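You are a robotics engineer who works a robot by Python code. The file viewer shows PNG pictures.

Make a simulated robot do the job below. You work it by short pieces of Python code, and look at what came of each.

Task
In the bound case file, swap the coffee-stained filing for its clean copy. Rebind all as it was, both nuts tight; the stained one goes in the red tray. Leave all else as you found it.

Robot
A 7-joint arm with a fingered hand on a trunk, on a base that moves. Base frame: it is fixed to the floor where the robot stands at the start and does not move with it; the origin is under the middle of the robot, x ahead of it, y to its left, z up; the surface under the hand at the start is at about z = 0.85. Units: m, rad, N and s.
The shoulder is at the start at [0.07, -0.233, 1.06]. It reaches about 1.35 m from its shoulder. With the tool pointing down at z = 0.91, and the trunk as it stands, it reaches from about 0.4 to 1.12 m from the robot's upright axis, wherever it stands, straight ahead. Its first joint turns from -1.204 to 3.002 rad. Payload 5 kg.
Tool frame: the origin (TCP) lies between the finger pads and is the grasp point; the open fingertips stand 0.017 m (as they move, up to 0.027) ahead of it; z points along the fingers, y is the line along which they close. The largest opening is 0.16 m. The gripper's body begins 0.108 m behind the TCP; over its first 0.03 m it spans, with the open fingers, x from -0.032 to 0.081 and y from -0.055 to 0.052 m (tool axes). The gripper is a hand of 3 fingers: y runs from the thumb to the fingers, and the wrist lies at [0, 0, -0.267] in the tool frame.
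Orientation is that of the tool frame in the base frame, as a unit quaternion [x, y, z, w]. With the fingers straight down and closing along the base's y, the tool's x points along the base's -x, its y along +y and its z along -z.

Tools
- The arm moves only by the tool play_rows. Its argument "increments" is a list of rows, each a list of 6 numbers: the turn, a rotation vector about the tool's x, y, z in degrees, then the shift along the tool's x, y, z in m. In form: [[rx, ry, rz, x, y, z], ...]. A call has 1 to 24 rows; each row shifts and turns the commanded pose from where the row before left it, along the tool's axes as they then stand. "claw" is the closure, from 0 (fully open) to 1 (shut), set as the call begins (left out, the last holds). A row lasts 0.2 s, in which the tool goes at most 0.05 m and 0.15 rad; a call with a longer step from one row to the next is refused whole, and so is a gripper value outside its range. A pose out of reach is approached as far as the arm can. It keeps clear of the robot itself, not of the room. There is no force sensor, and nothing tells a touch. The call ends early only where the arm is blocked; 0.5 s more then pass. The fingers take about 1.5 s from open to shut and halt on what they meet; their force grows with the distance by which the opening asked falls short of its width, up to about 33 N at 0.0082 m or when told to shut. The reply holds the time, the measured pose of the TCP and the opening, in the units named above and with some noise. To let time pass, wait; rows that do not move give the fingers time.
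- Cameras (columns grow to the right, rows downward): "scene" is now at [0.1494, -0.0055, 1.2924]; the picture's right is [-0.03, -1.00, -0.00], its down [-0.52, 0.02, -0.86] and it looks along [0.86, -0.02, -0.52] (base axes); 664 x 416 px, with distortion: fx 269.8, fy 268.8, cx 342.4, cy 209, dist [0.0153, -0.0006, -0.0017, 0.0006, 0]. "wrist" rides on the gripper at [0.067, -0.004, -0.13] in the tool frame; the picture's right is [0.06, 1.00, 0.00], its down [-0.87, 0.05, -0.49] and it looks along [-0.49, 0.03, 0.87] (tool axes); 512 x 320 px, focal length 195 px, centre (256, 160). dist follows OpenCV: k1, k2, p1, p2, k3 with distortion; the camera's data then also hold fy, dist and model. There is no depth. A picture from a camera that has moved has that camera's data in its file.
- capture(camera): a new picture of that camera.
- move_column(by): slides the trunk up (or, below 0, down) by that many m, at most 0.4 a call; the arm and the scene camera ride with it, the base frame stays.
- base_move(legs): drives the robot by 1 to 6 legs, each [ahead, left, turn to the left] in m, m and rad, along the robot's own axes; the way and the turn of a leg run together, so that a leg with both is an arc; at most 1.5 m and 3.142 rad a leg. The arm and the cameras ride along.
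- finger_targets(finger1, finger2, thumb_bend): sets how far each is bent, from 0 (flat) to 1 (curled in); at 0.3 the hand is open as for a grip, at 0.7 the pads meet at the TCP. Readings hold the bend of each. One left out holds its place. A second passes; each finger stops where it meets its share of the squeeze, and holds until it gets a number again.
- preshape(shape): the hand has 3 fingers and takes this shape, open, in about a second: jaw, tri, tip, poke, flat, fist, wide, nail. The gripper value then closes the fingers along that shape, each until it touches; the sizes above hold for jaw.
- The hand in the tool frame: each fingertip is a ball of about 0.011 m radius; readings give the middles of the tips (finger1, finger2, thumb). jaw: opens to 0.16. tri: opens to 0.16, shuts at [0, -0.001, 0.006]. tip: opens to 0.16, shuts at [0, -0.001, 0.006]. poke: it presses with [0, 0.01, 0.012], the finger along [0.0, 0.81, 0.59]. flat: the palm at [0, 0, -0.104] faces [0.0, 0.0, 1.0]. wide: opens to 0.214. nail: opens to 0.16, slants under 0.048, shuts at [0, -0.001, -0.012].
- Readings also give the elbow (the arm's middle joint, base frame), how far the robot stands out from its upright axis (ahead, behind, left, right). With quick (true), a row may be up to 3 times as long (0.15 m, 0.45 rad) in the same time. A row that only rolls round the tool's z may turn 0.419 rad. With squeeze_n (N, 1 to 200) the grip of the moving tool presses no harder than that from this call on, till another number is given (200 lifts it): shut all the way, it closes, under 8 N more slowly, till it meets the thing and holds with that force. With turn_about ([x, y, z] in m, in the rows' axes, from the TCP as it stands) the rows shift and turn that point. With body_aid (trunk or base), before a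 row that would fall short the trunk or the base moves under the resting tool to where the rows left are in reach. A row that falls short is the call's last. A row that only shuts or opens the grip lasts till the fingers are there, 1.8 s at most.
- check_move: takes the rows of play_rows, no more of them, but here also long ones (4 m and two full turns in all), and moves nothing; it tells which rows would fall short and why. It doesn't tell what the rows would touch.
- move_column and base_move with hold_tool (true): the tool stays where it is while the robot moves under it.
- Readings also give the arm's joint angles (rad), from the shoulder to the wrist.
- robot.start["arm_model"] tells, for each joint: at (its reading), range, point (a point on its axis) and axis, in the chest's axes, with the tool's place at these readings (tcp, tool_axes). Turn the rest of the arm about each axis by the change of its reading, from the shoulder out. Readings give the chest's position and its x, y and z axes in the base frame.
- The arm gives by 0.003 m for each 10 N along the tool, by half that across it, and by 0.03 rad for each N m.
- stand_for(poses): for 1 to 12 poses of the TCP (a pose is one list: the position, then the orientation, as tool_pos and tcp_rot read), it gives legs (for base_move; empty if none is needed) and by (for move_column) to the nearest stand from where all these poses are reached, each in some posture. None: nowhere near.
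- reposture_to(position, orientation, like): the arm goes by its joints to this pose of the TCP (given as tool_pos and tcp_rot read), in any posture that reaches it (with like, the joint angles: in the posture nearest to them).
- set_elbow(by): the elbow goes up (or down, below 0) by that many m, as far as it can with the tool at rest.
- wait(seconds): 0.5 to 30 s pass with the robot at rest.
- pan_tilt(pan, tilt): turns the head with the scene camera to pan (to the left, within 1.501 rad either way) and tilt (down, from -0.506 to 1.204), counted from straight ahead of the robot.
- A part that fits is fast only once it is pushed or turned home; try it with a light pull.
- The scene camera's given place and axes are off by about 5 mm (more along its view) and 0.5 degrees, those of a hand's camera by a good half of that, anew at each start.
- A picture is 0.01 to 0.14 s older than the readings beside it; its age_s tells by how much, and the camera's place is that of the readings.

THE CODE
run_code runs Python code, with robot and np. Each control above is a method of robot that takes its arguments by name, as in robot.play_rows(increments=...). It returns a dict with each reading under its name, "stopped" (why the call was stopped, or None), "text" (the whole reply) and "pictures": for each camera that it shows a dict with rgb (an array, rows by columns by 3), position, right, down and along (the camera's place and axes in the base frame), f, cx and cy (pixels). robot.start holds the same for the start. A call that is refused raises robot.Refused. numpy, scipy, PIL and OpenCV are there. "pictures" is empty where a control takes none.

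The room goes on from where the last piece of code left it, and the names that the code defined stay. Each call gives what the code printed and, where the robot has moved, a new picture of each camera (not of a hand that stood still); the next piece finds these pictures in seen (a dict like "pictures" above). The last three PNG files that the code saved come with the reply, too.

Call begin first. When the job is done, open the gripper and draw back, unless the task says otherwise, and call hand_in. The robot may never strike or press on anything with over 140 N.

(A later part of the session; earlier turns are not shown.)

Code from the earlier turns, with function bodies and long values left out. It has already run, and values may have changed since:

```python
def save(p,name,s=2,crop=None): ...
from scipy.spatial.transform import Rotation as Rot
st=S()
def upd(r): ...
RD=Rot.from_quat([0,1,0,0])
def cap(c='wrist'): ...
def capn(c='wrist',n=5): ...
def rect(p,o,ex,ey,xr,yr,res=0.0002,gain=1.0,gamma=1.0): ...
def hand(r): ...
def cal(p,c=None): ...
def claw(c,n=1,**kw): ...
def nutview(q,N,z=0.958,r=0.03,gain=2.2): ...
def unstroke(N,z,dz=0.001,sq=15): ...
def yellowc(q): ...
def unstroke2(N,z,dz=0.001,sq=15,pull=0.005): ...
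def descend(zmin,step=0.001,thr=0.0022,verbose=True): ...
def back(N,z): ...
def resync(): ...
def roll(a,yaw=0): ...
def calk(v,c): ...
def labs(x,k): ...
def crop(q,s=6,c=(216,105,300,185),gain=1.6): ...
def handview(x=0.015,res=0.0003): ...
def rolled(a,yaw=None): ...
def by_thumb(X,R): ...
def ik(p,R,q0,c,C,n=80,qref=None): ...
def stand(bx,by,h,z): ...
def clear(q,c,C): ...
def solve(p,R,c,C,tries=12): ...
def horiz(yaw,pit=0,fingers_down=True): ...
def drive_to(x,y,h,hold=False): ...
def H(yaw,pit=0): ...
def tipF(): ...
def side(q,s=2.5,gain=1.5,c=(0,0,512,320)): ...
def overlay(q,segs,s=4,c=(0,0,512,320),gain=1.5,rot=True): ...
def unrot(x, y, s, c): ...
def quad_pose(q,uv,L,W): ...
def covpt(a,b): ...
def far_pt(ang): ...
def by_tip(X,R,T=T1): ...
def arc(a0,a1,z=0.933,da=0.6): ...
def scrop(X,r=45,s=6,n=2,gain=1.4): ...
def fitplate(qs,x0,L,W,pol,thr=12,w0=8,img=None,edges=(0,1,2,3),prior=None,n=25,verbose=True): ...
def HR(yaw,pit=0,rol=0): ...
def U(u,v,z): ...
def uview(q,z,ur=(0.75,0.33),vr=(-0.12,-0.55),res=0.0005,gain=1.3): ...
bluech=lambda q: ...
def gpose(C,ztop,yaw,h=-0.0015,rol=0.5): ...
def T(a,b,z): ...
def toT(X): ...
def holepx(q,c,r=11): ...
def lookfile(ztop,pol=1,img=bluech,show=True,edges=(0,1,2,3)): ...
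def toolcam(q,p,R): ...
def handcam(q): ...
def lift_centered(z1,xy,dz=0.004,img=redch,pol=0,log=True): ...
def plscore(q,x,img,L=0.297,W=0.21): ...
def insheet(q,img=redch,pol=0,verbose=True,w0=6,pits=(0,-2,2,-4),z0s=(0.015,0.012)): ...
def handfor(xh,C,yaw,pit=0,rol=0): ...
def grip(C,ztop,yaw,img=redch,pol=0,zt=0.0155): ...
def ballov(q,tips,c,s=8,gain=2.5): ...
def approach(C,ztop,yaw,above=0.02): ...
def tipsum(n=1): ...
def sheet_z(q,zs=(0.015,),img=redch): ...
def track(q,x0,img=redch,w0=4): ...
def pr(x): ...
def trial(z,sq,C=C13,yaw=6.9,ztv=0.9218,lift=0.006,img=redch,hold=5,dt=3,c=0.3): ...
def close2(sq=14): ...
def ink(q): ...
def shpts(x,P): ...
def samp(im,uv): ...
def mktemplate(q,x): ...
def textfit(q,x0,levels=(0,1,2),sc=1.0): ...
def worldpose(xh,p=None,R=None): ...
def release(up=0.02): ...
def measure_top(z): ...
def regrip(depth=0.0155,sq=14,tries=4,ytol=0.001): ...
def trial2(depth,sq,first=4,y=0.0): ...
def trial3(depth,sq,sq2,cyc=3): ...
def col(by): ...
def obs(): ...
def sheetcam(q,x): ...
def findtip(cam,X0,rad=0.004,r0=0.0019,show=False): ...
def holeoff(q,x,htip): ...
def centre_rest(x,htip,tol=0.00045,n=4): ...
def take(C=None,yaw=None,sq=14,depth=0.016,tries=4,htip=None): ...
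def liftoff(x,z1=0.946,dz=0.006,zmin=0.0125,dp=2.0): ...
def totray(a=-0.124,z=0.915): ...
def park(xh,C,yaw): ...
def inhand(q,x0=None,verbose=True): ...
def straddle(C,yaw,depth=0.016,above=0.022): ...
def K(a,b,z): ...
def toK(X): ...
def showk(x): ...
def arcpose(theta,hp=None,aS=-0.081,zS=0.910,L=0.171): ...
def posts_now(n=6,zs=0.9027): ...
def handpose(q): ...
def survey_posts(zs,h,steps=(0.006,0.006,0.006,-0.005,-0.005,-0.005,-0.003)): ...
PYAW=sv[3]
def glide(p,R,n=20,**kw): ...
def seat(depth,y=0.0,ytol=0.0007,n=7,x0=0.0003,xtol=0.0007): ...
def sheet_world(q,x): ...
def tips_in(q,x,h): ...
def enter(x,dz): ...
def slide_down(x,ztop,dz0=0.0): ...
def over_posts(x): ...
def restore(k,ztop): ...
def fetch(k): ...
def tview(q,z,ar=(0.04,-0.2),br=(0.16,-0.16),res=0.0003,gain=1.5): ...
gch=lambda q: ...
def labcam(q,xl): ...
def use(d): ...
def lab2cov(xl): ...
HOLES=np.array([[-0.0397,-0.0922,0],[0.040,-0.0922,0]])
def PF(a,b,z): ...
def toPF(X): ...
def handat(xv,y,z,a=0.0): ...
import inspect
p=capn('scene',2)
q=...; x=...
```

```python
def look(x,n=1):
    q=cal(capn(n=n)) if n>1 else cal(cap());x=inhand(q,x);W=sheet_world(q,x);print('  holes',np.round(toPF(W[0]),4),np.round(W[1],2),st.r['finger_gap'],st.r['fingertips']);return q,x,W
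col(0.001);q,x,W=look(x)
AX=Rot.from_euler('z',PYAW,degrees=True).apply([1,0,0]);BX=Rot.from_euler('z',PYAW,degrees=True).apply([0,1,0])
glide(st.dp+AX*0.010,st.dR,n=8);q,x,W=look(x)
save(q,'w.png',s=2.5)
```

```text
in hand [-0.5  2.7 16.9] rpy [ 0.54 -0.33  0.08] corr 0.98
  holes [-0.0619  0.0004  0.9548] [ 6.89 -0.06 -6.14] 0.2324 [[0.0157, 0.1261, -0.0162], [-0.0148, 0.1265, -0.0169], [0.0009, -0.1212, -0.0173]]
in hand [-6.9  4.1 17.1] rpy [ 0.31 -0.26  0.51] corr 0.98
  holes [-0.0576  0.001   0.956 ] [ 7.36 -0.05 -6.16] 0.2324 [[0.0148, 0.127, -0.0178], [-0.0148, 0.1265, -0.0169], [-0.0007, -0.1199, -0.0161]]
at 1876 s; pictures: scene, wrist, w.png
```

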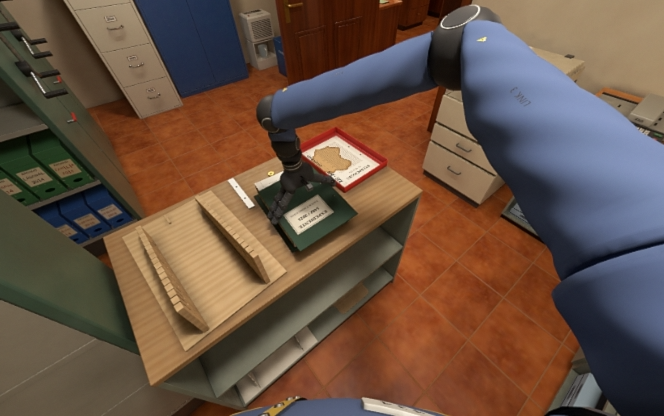

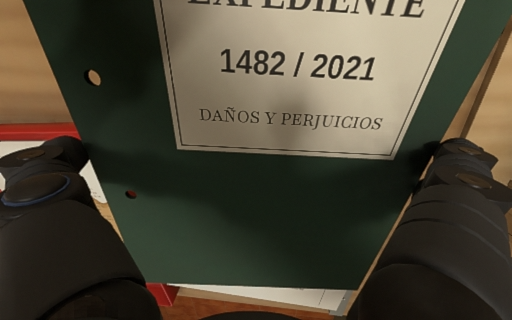

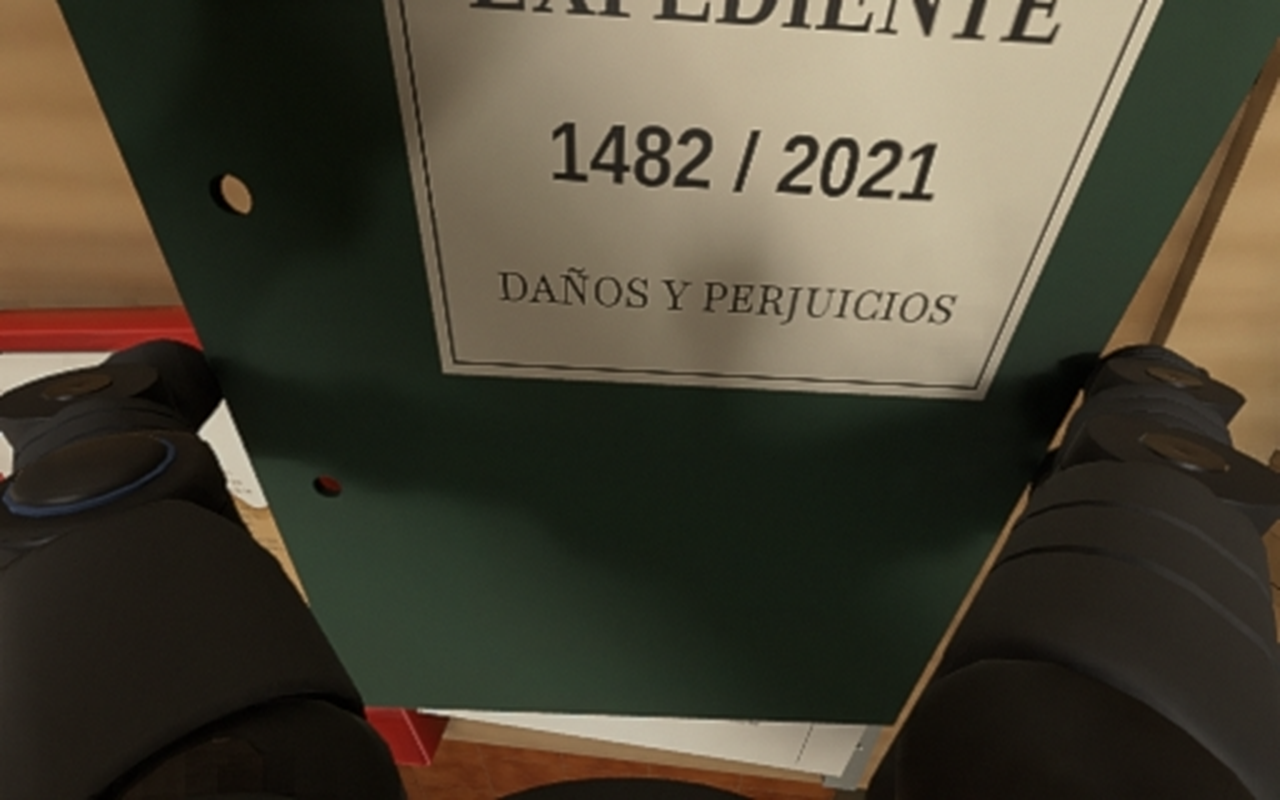

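```python
glide(st.dp-AX*0.004,st.dR,n=5);q,x,W=look(x)
upd(robot.play_rows(increments=[[0]*6]*3,claw=0.3,squeeze_n=4));print(st.r['stopped'],st.r['shape']);q,x,W=look(x)
save(q,'w.png',s=2.5)
```

```text
in hand [-5.3  4.2 17.3] rpy [ 0.03 -0.33  0.55] corr 0.98
  holes [-0.06    0.0014  0.9547] [ 7.29 -0.03 -6.16] 0.2324 [[0.0148, 0.127, -0.0178], [-0.0148, 0.1265, -0.0169], [-0.0007, -0.1199, -0.0161]]
None wide
in hand [-5.4  0.2 16.4] rpy [-0.46 -0.4   0.52] corr 0.98
  holes [-0.0592 -0.0018  0.9555] [ 7.33 -0.08 -6.3 ] 0.2142 [[0.0148, 0.1212, -0.013], [-0.0151, 0.1207, -0.0134], [0.0003, -0.1218, -0.0177]]
at 1879 s; pictures: scene, wrist, w.png
```

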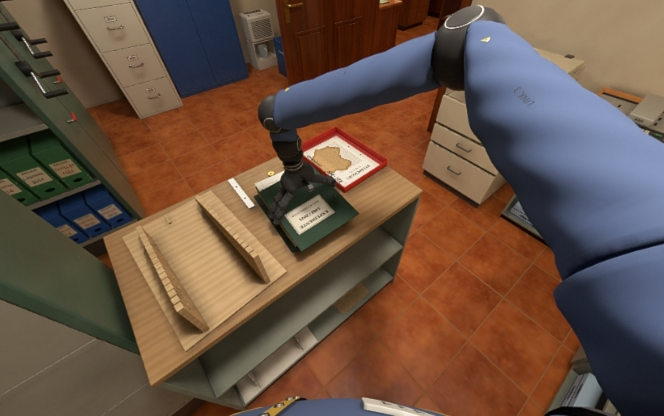

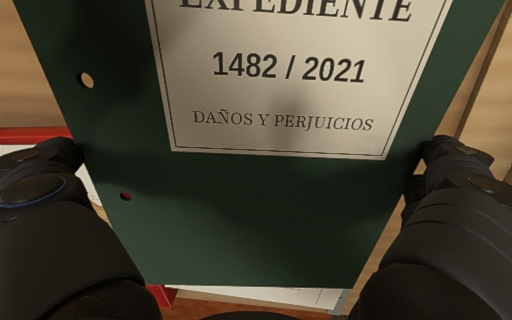

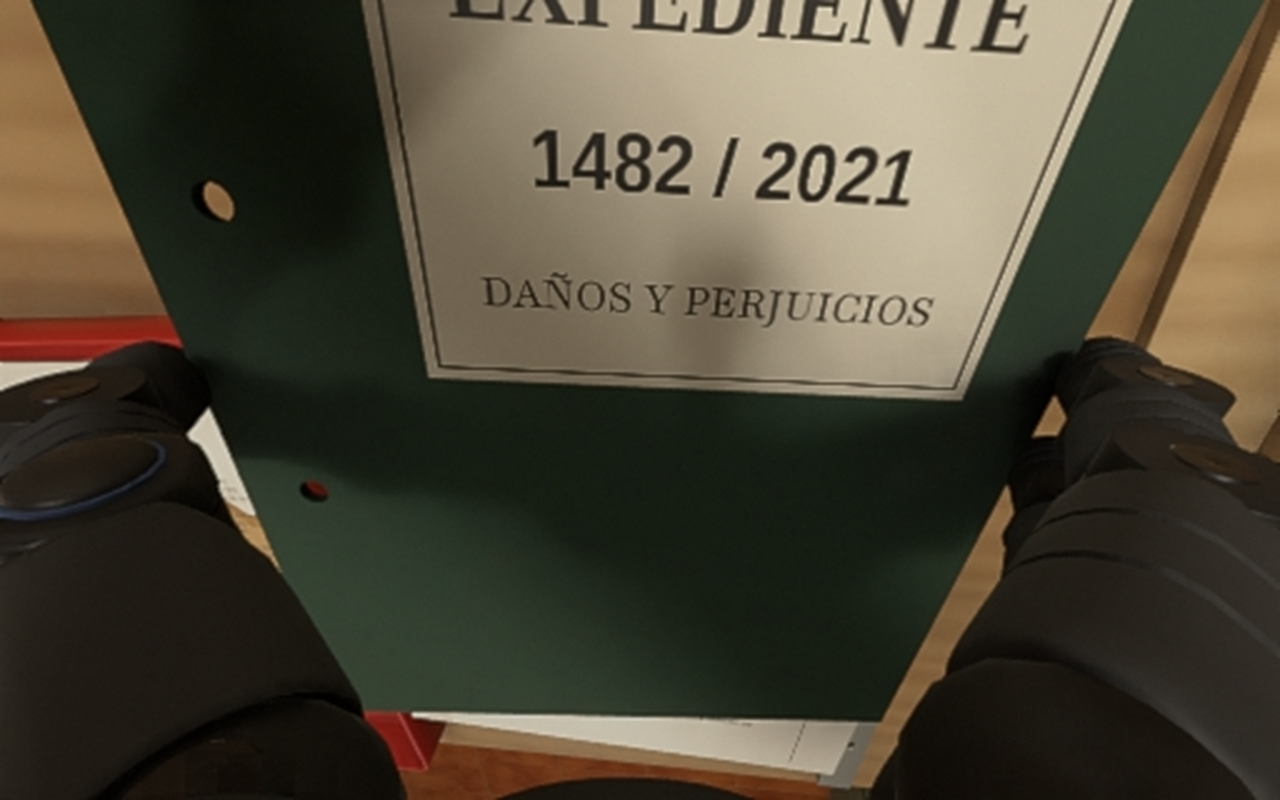

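```python
col(0.001);q,x,W=look(x)
glide(st.dp+AX*0.010+BX*0.0015,st.dR,n=8);q,x,W=look(x)
save(q,'w.png',s=2.5)
```

```text
in hand [-5.4  0.3 16.4] rpy [-0.41 -0.37  0.52] corr 0.98
  holes [-0.0591 -0.0018  0.9554] [ 7.32 -0.06 -6.27] 0.2142 [[0.0148, 0.1212, -0.013], [-0.0151, 0.1207, -0.0134], [0.0003, -0.1218, -0.0177]]
in hand [-9.2  0.5 15.9] rpy [-0.22 -0.4   0.37] corr 0.97
  holes [-0.0548  0.0006  0.9551] [ 7.17 -0.11 -6.15] 0.2142 [[0.0147, 0.1182, -0.012], [-0.0151, 0.1187, -0.0112], [0.0001, -0.1186, -0.0155]]
at 1881 s; pictures: scene, wrist, w.png
```

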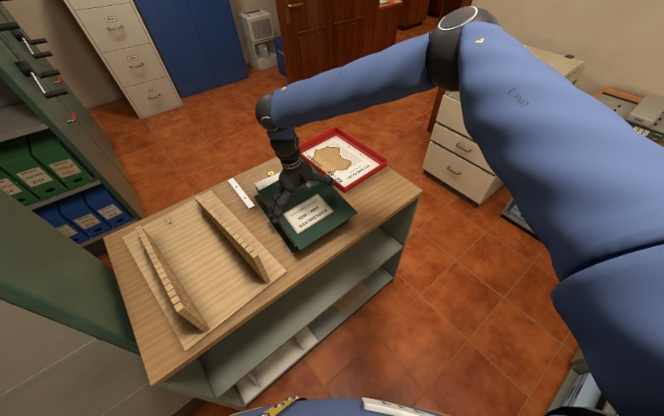

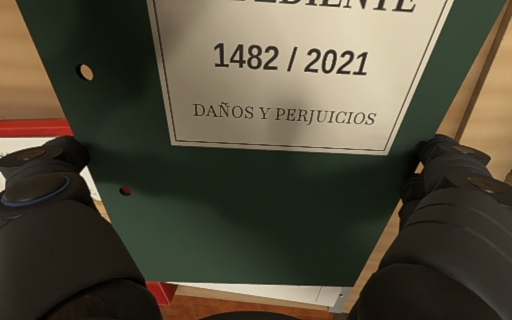

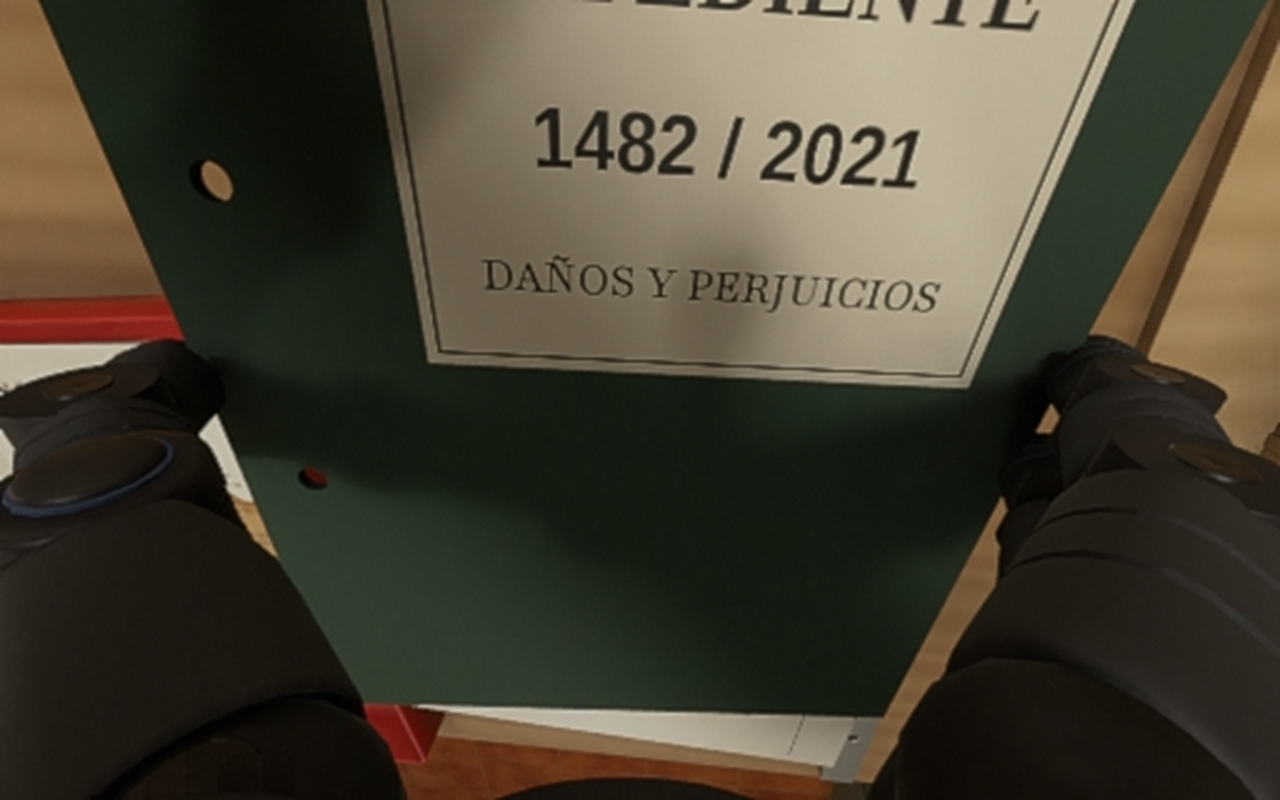

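```python
claw(0.0,n=2,squeeze_n=30)
upd(robot.finger_targets(finger1=0,finger2=0));q,x,W=look(x)
save(q,'w.png',s=2.5)
print(st.p,st.dp)
```

```text
wide 0.2138 [0.08, 0.08, 0.0] [[0.0152, 0.1177, -0.0107], [-0.0151, 0.1187, -0.0112], [0.0001, -0.1209, -0.0168]]
in hand [-9.5  0.6 16.5] rpy [ 0.07 -0.28  0.37] corr 0.97
  holes [-0.0542 -0.0001  0.9554] [ 7.2 -0.  -6.2] 0.232 [[0.0144, 0.1259, -0.0169], [-0.0152, 0.1251, -0.0164], [0.0001, -0.1209, -0.0168]]
[0.6828 0.0865 0.9288] [0.6819 0.0865 0.9289]
at 1883 s; pictures: scene, wrist, w.png
```

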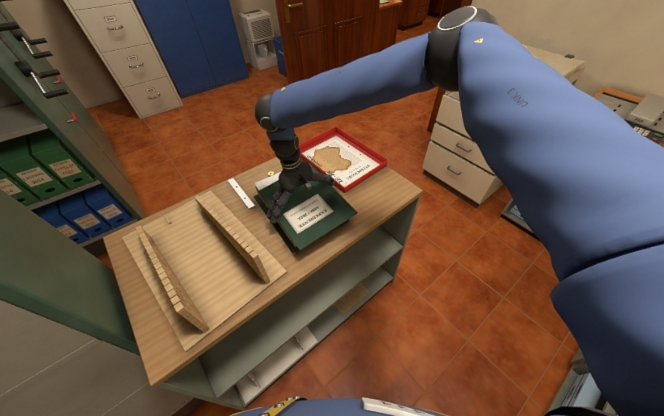

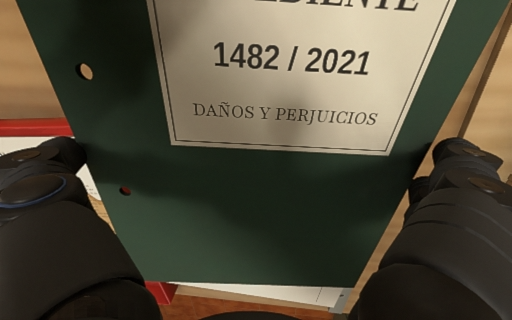

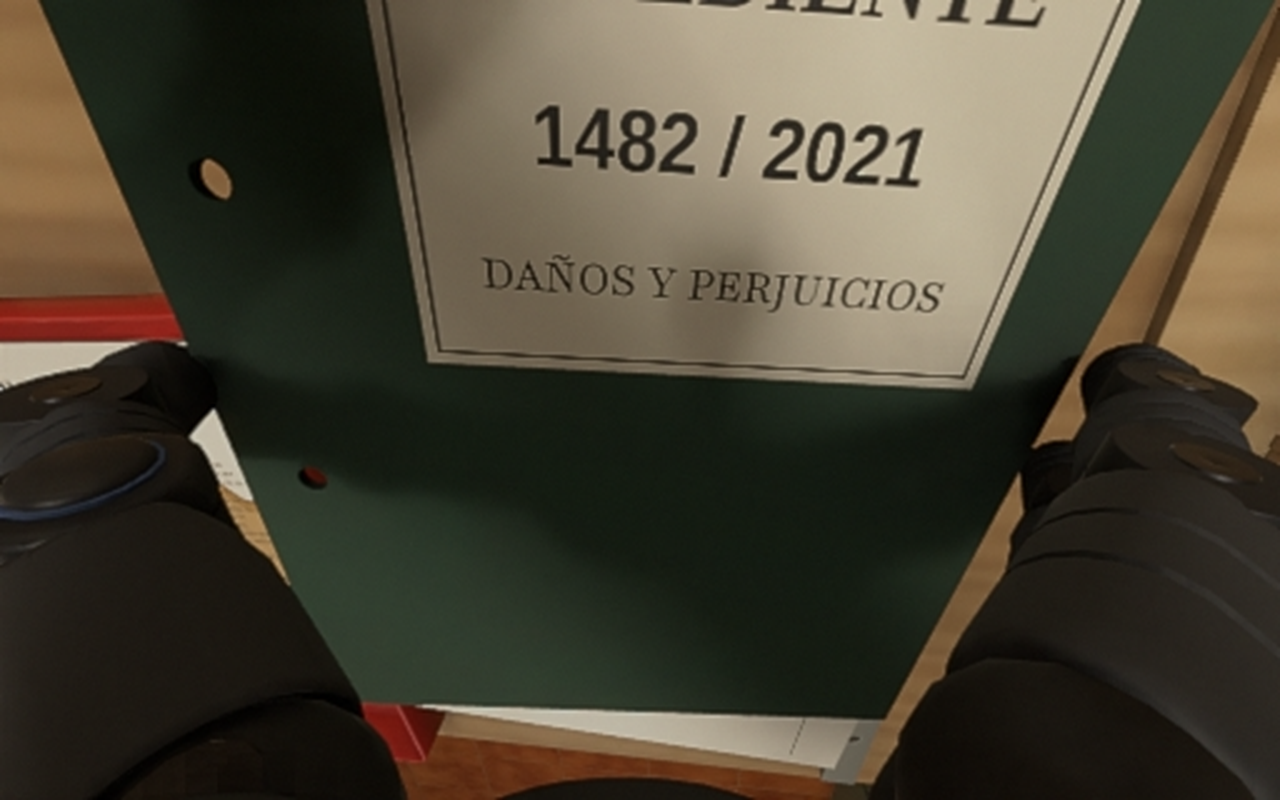

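```python
Rh=st.dR*RD.inv()
glide(st.dp+Rh.apply([0,-0.004,0.002]),st.dR,n=5);q,x,W=look(x)
Rn=Rot.from_euler('ZYX',[PYAW+0.1,0,-5.3],degrees=True)*RD
glide(st.dp+Rh.apply([x[0],0,0]),Rn,n=8);q,x,W=look(None)
save(q,'w.png',s=2.5)
```

```text
in hand [-10.2   4.1  14.7] rpy [-0.01 -0.27  0.36] corr 0.97
  holes [-0.0548  0.0001  0.9556] [ 7.22  0.01 -6.23] 0.2326 [[0.0151, 0.1269, -0.017], [-0.0153, 0.1251, -0.0171], [0.0001, -0.1209, -0.0168]]
in hand [ 0.3  4.9 14.8] rpy [-0.72 -0.37  0.36] corr 0.98
  holes [-0.0543 -0.0002  0.9555] [ 7.14 -0.09 -6.18] 0.2325 [[0.0151, 0.1265, -0.0159], [-0.0153, 0.1251, -0.0171], [0.0001, -0.1209, -0.0168]]
at 1886 s; pictures: scene, wrist, w.png
```

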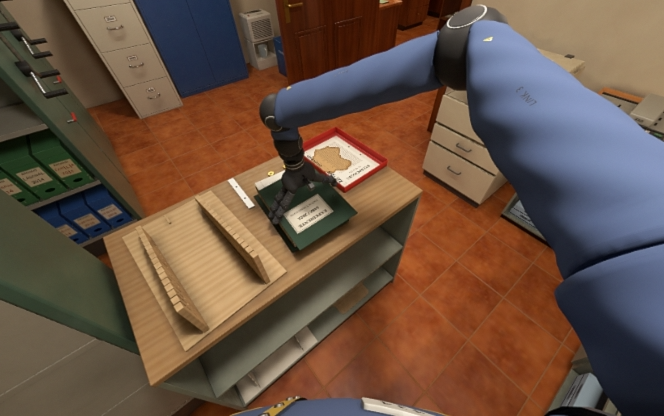

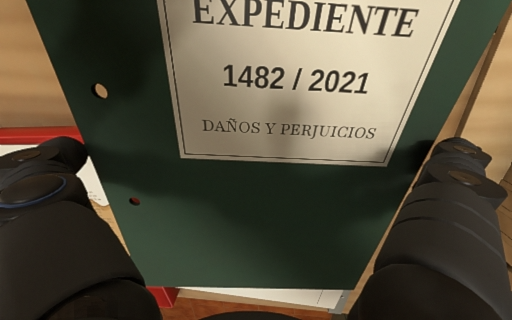

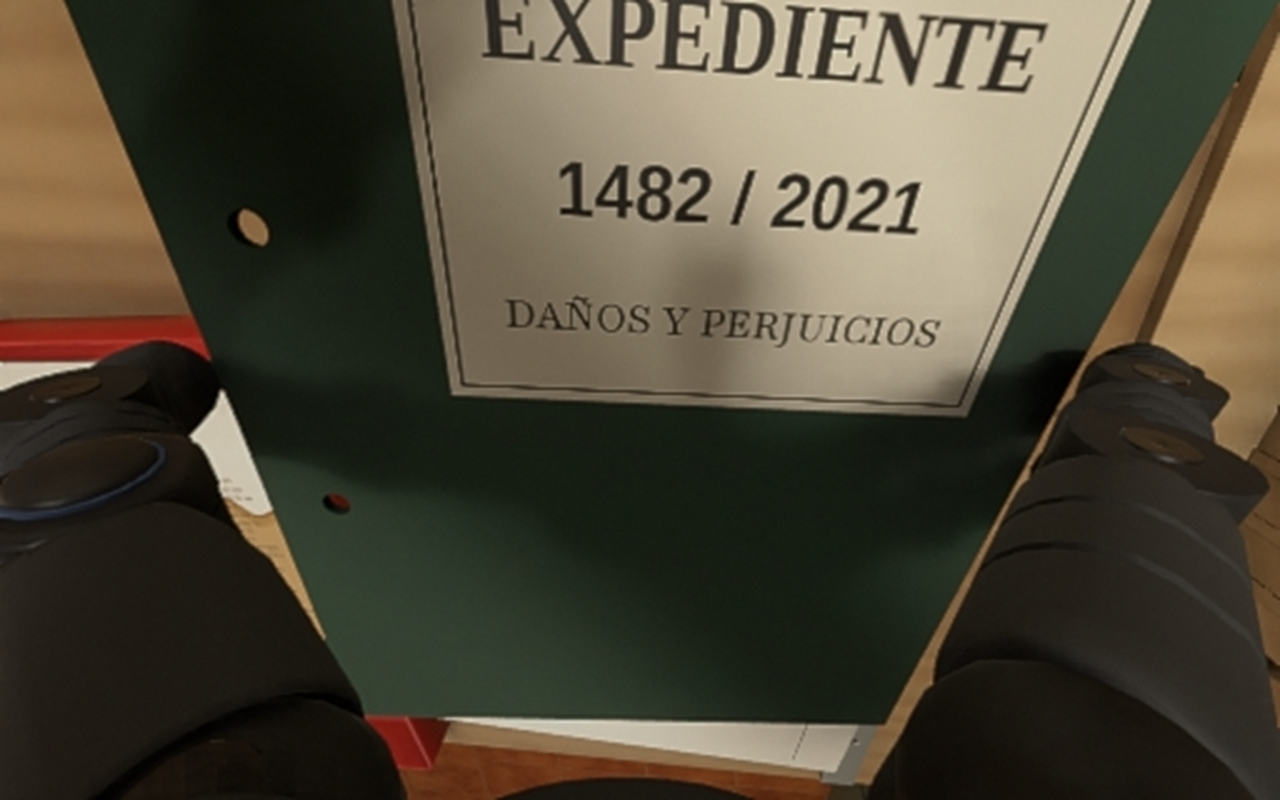

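```python
for by in (-0.003,-0.002,-0.002):
    col(by);q,x,W=look(x-[0,0,by,0,0,0])
save(q,'w.png',s=2.5)
save(scrop(st.p,r=70,s=6),'s.png',s=1)
```

```text
in hand [ 0.9  4.2 17.3] rpy [-0.77 -0.39  0.33] corr 0.98
  holes [-0.0546 -0.0002  0.9549] [ 7.13 -0.08 -6.2 ] 0.2329 [[0.0142, 0.1271, -0.0167], [-0.0153, 0.1251, -0.0171], [0.0001, -0.1209, -0.0168]]
in hand [ 0.7  3.7 18.8] rpy [-0.85 -0.39  0.32] corr 0.98
  holes [-0.0547 -0.0001  0.9553] [ 7.09 -0.11 -6.18] 0.2328 [[0.0155, 0.1269, -0.017], [-0.0152, 0.1261, -0.0165], [0.0004, -0.1208, -0.0186]]
in hand [ 1.1  3.9 21. ] rpy [-0.91 -0.41  0.34] corr 0.98
  holes [-0.0538  0.0001  0.9558] [ 7.15 -0.04 -6.28] 0.2339 [[0.0157, 0.127, -0.017], [-0.0146, 0.1281, -0.0176], [0.0005, -0.1219, -0.0179]]
at 1888 s; pictures: scene, wrist, w.png, s.png
```

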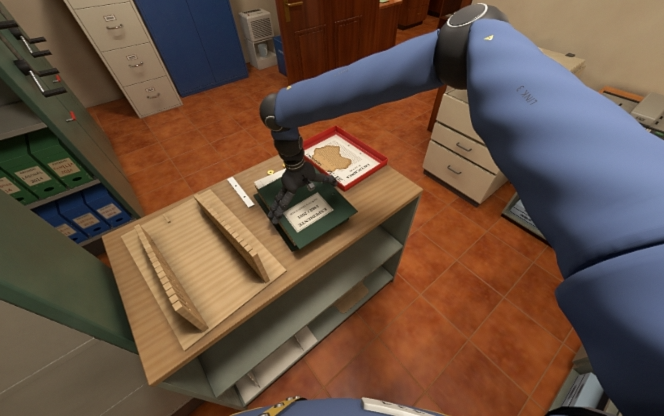

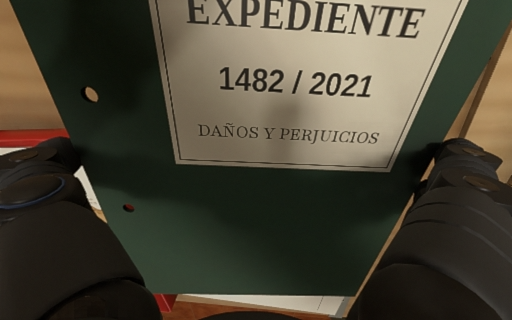

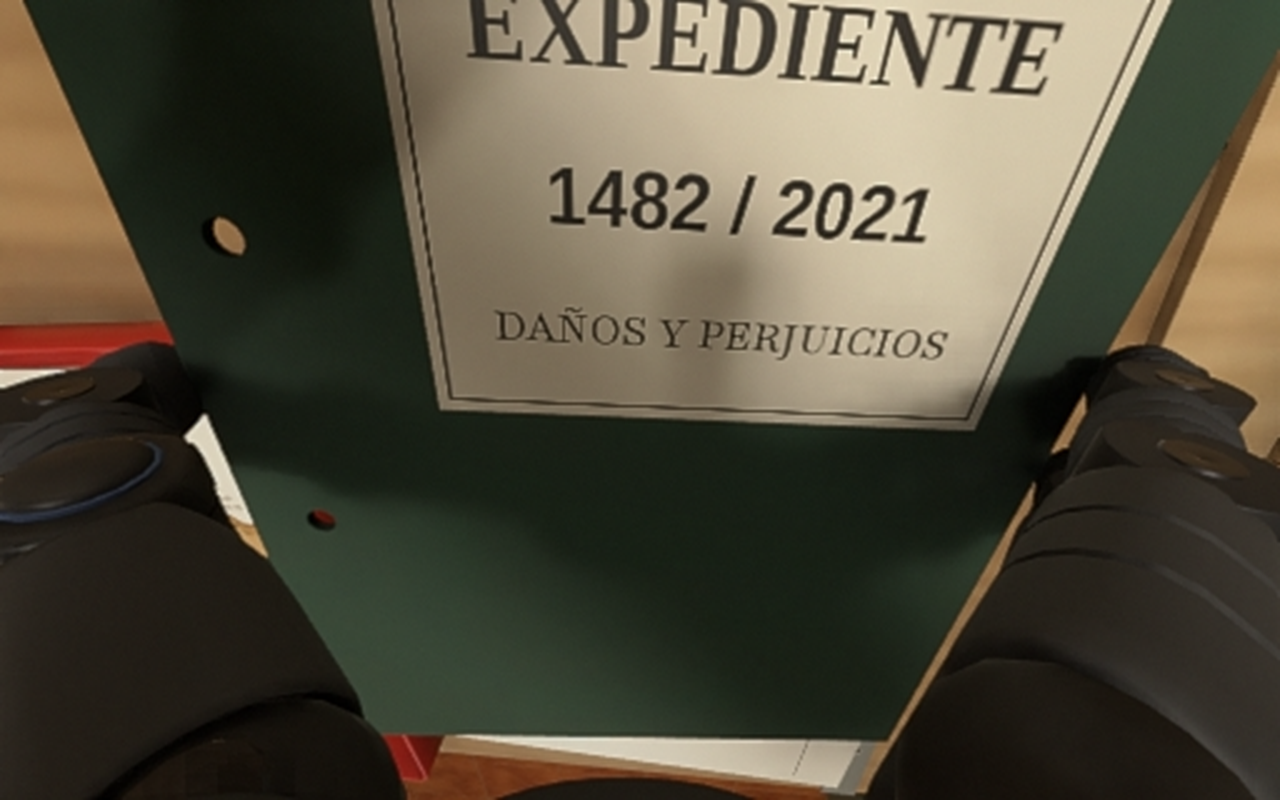

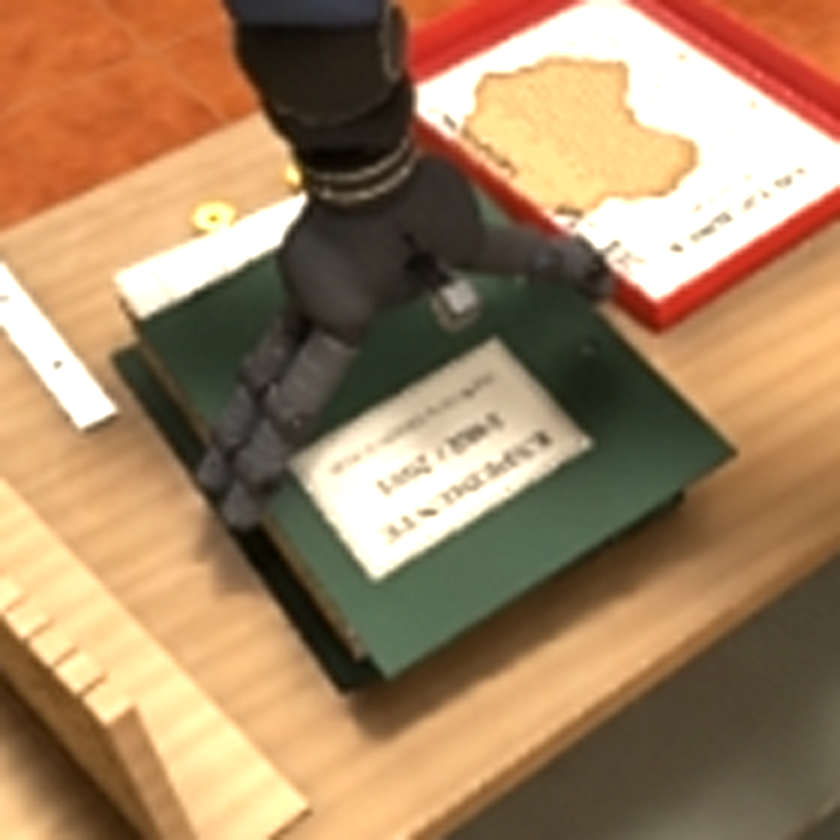

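```python
upd(robot.play_rows(increments=[[0]*6]*3,claw=0.3,squeeze_n=4));print(st.r['stopped']);q,x,W=look(x)
if abs(x[2]-0.021)<0.003:
    upd(robot.play_rows(increments=[[0]*6]*3,claw=0.3,squeeze_n=7));print(st.r['stopped']);q,x,W=look(x)
save(q,'w.png',s=2.5);print(st.p,st.dp)
```

```text
None
in hand [ 1.   1.6 19.6] rpy [-1.09 -0.38  0.35] corr 0.98
  holes [-0.0547 -0.0005  0.9556] [ 7.22 -0.1  -6.28] 0.2138 [[0.0151, 0.1233, -0.0138], [-0.0149, 0.1227, -0.0142], [0.0005, -0.1219, -0.0179]]
None
in hand [ 1.1  1.5 19.5] rpy [-1.15 -0.35  0.35] corr 0.98
  holes [-0.0548 -0.0009  0.9556] [ 7.17 -0.08 -6.27] 0.2138 [[0.0151, 0.1233, -0.0138], [-0.0149, 0.1227, -0.0142], [0.0005, -0.1219, -0.0179]]
[0.6718 0.084  0.9266] [0.6722 0.0816 0.9243]
at 1890 s; pictures: scene, wrist, w.png
```

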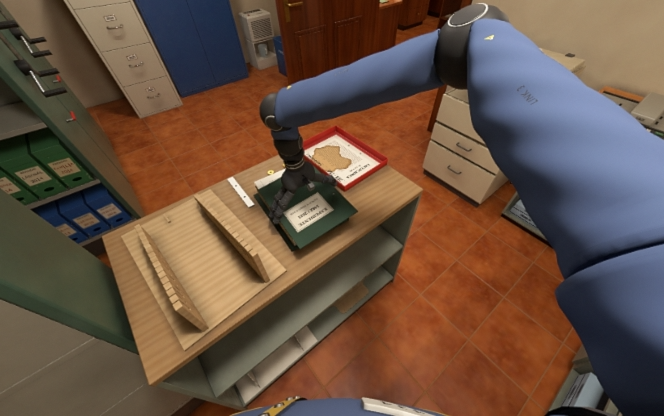

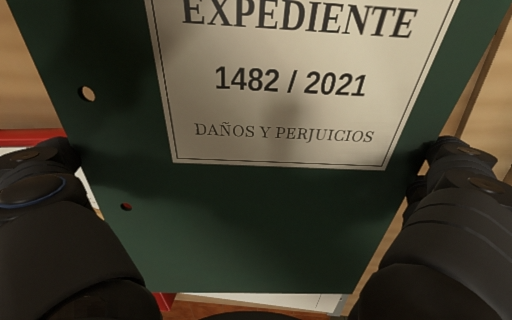

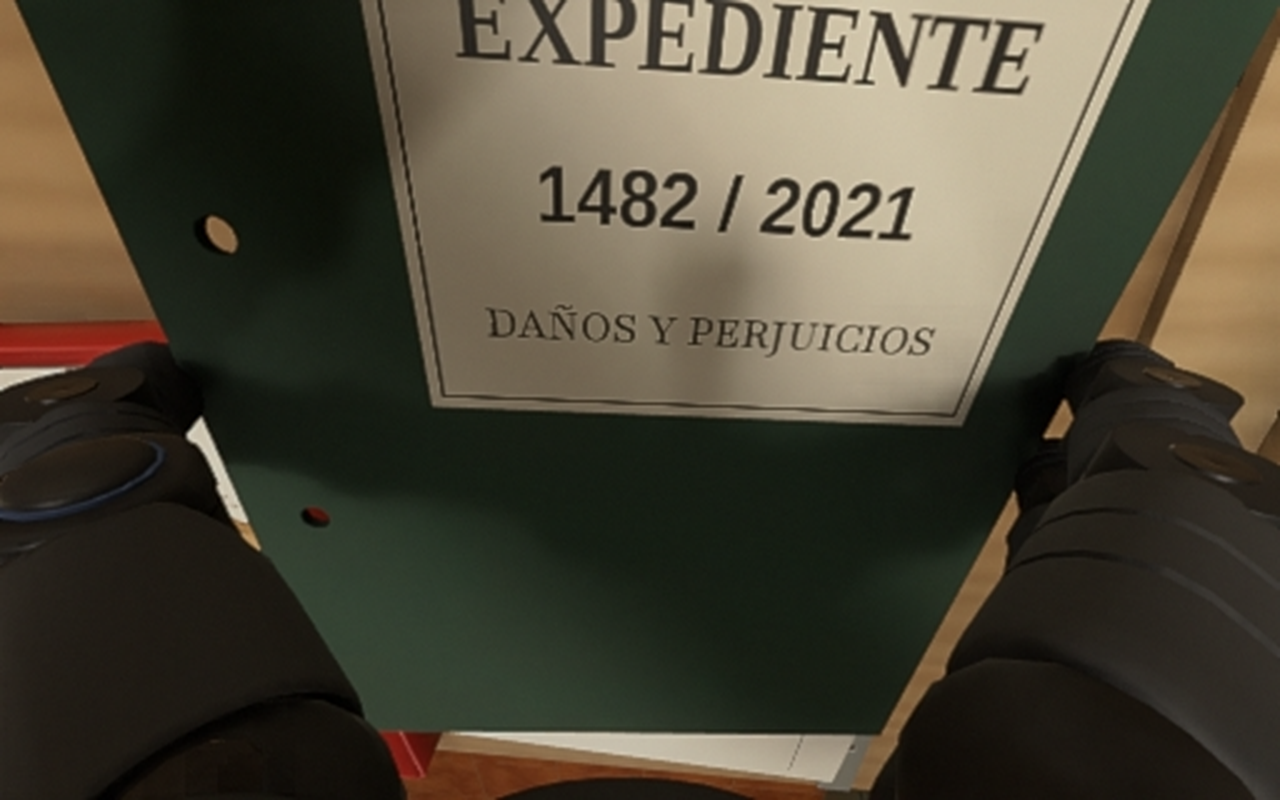

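```python
for by in (0.0015,0.0015,0.0015):
    col(by);q,x,W=look(x);print('   ',np.round((st.p-st.dp)*1e3,1))
save(q,'w.png',s=2.5)
```

```text
in hand [ 1.   1.8 19.3] rpy [-1.12 -0.38  0.35] corr 0.98
  holes [-0.0543 -0.0006  0.9557] [ 7.16 -0.08 -6.31] 0.2138 [[0.0156, 0.1231, -0.0151], [-0.0146, 0.123, -0.0148], [0.0005, -0.1219, -0.0179]]
    [-0.2  2.3  0.3]
in hand [ 1.1  1.8 18.9] rpy [-1.09 -0.38  0.35] corr 0.98
  holes [-0.0542 -0.0016  0.9553] [ 7.16 -0.04 -6.2 ] 0.2138 [[0.0156, 0.1231, -0.0151], [-0.0142, 0.1227, -0.0135], [0.0005, -0.1219, -0.0179]]
    [ 0.1  1.8 -0.1]
in hand [ 1.1  1.9 18.4] rpy [-1.31 -0.34  0.33] corr 0.98
  holes [-0.0542 -0.0029  0.9568] [ 7.13 -0.07 -6.69] 0.2138 [[0.0154, 0.1236, -0.0144], [-0.0142, 0.1227, -0.0135], [-0.0002, -0.1208, -0.0177]]
    [ 1.1  0.2 -1. ]
at 1891 s; pictures: scene, wrist, w.png
```

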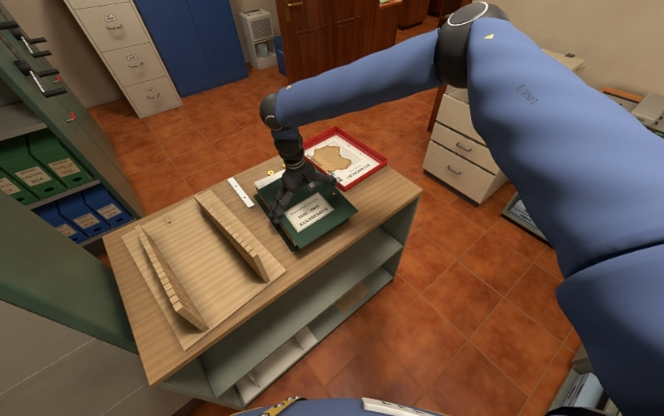

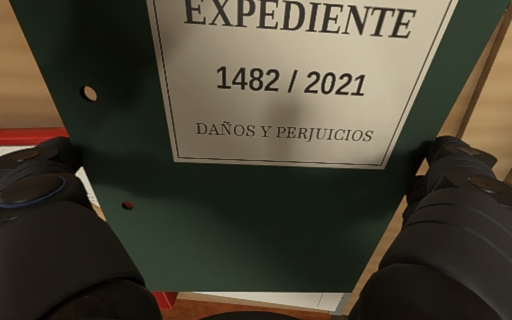

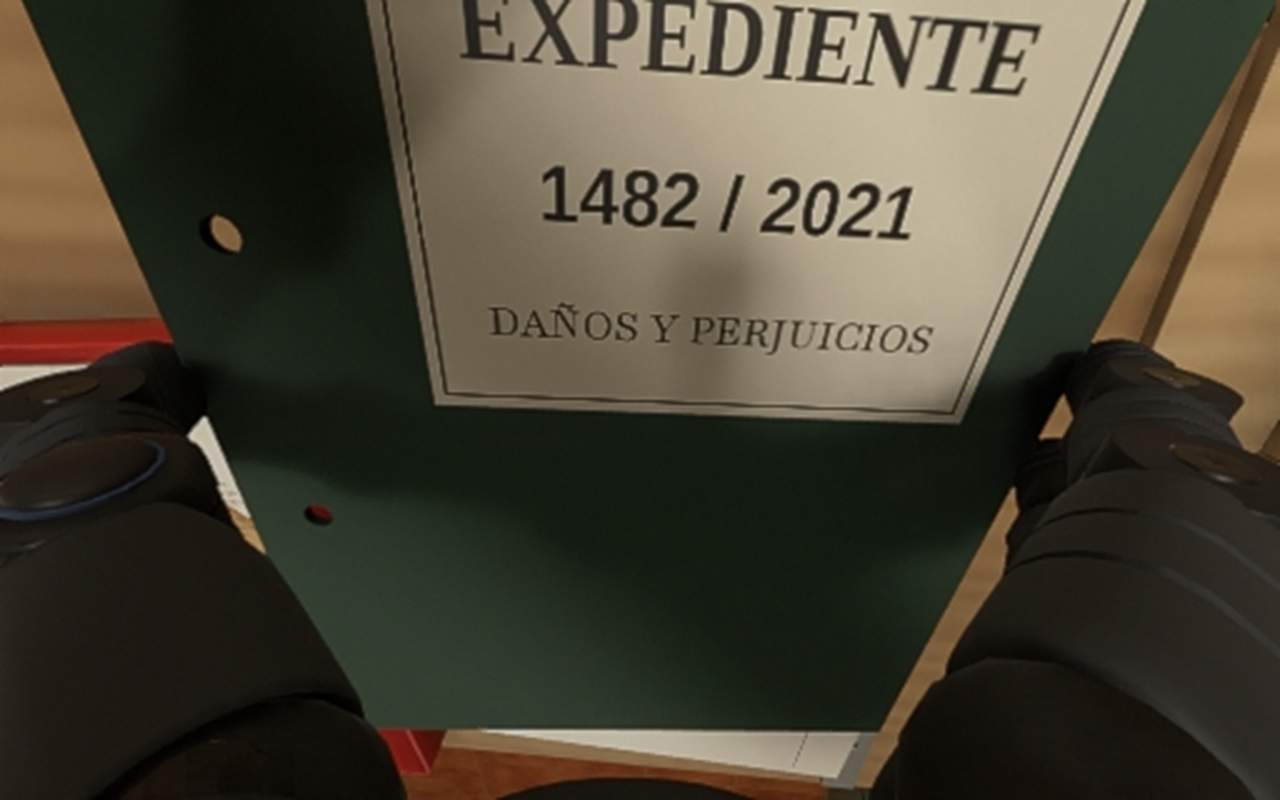

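```python
glide(st.dp+AX*0.012+BX*0.0025,st.dR,n=8);q,x,W=look(x)
if abs(x[0]-0.001)<0.002 and x[2]>0.016:
    glide(st.dp+AX*0.022,st.dR,n=10);q,x,W=look(x)
save(q,'w.png',s=2.5)
```

```text
in hand [ 1.   2.1 18.1] rpy [-1.33 -0.41  0.36] corr 0.98
  holes [-0.0432 -0.0001  0.9564] [ 7.37 -0.04 -6.51] 0.2138 [[0.0154, 0.1236, -0.0144], [-0.0142, 0.1227, -0.0135], [-0.0004, -0.1212, -0.0166]]
in hand [ 0.9  2.3 17.9] rpy [-1.3  -0.38  0.39] corr 0.98
  holes [-0.0202  0.0006  0.9559] [ 7.4   0.02 -6.31] 0.2138 [[0.0154, 0.1236, -0.0144], [-0.0142, 0.1227, -0.0135], [-0.0004, -0.1212, -0.0166]]
at 1895 s; pictures: scene, wrist, w.png
```

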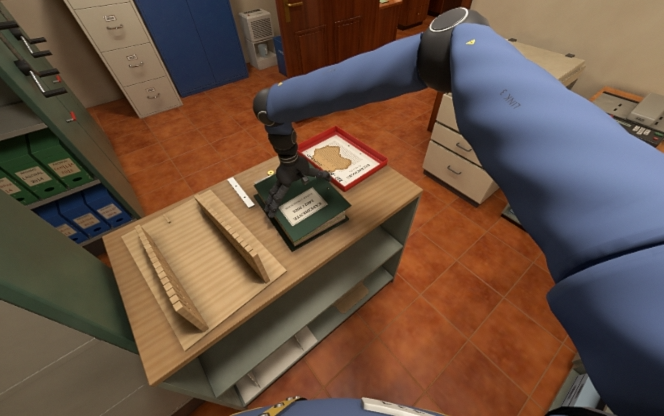

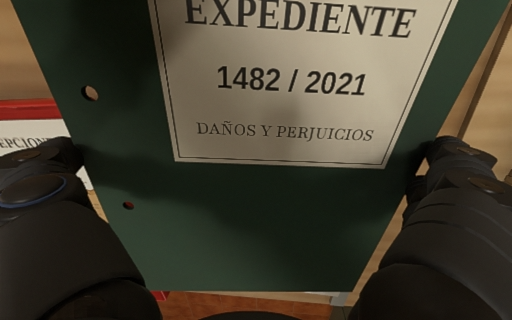

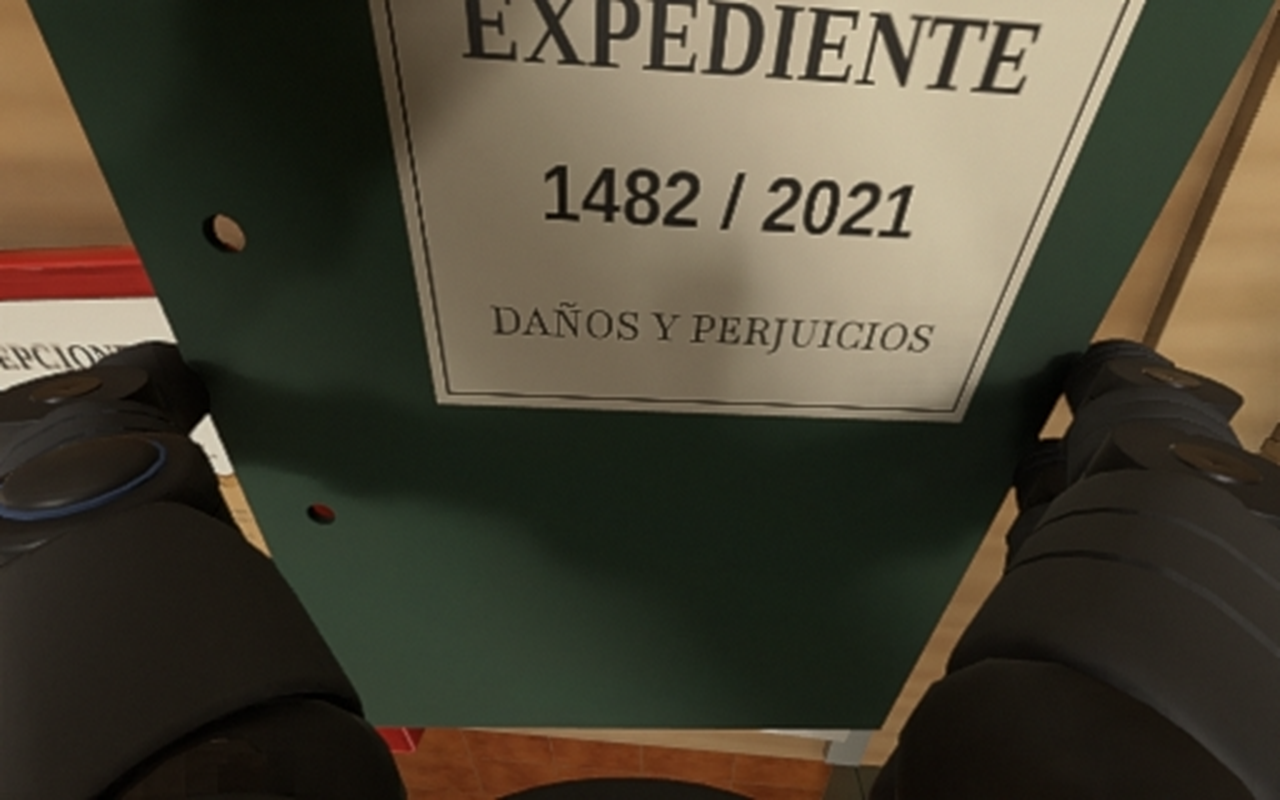

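```python
def holeview(q,x,r=0.012,res=0.00006,gain=2.2):
    sc=sheetcam(q,x);ims=[]
    for Hh in HOLES:
        im=rect(sc,Hh,[1,0,0],[0,1,0],(-r,r),(-r,r),res=res);ims.append(np.clip(im.astype(float)*gain,0,255).astype(np.uint8))
    return np.hstack(ims)
Rz=Rot.from_euler('z',-0.25,degrees=True)
Hc=W[0].copy()
pn=Hc+AX*0.0195-BX*0.0003+Rz.apply(st.dp-Hc)
glide(pn,Rz*st.dR,n=10);q,x,W=look(x,n=3)
save(q,'w.png',s=2.5);save(holeview(q,x),'h.png',s=1.5)
```

```text
in hand [ 0.9  2.4 17.6] rpy [-1.33 -0.35  0.39] corr 0.98
  holes [-0.0007 -0.0001  0.9562] [ 7.27  0.12 -6.36] 0.2138 [[0.0154, 0.1236, -0.0144], [-0.0142, 0.1227, -0.0135], [-0.0004, -0.1212, -0.0166]]
at 1898 s; pictures: scene, wrist, w.png, h.png
```

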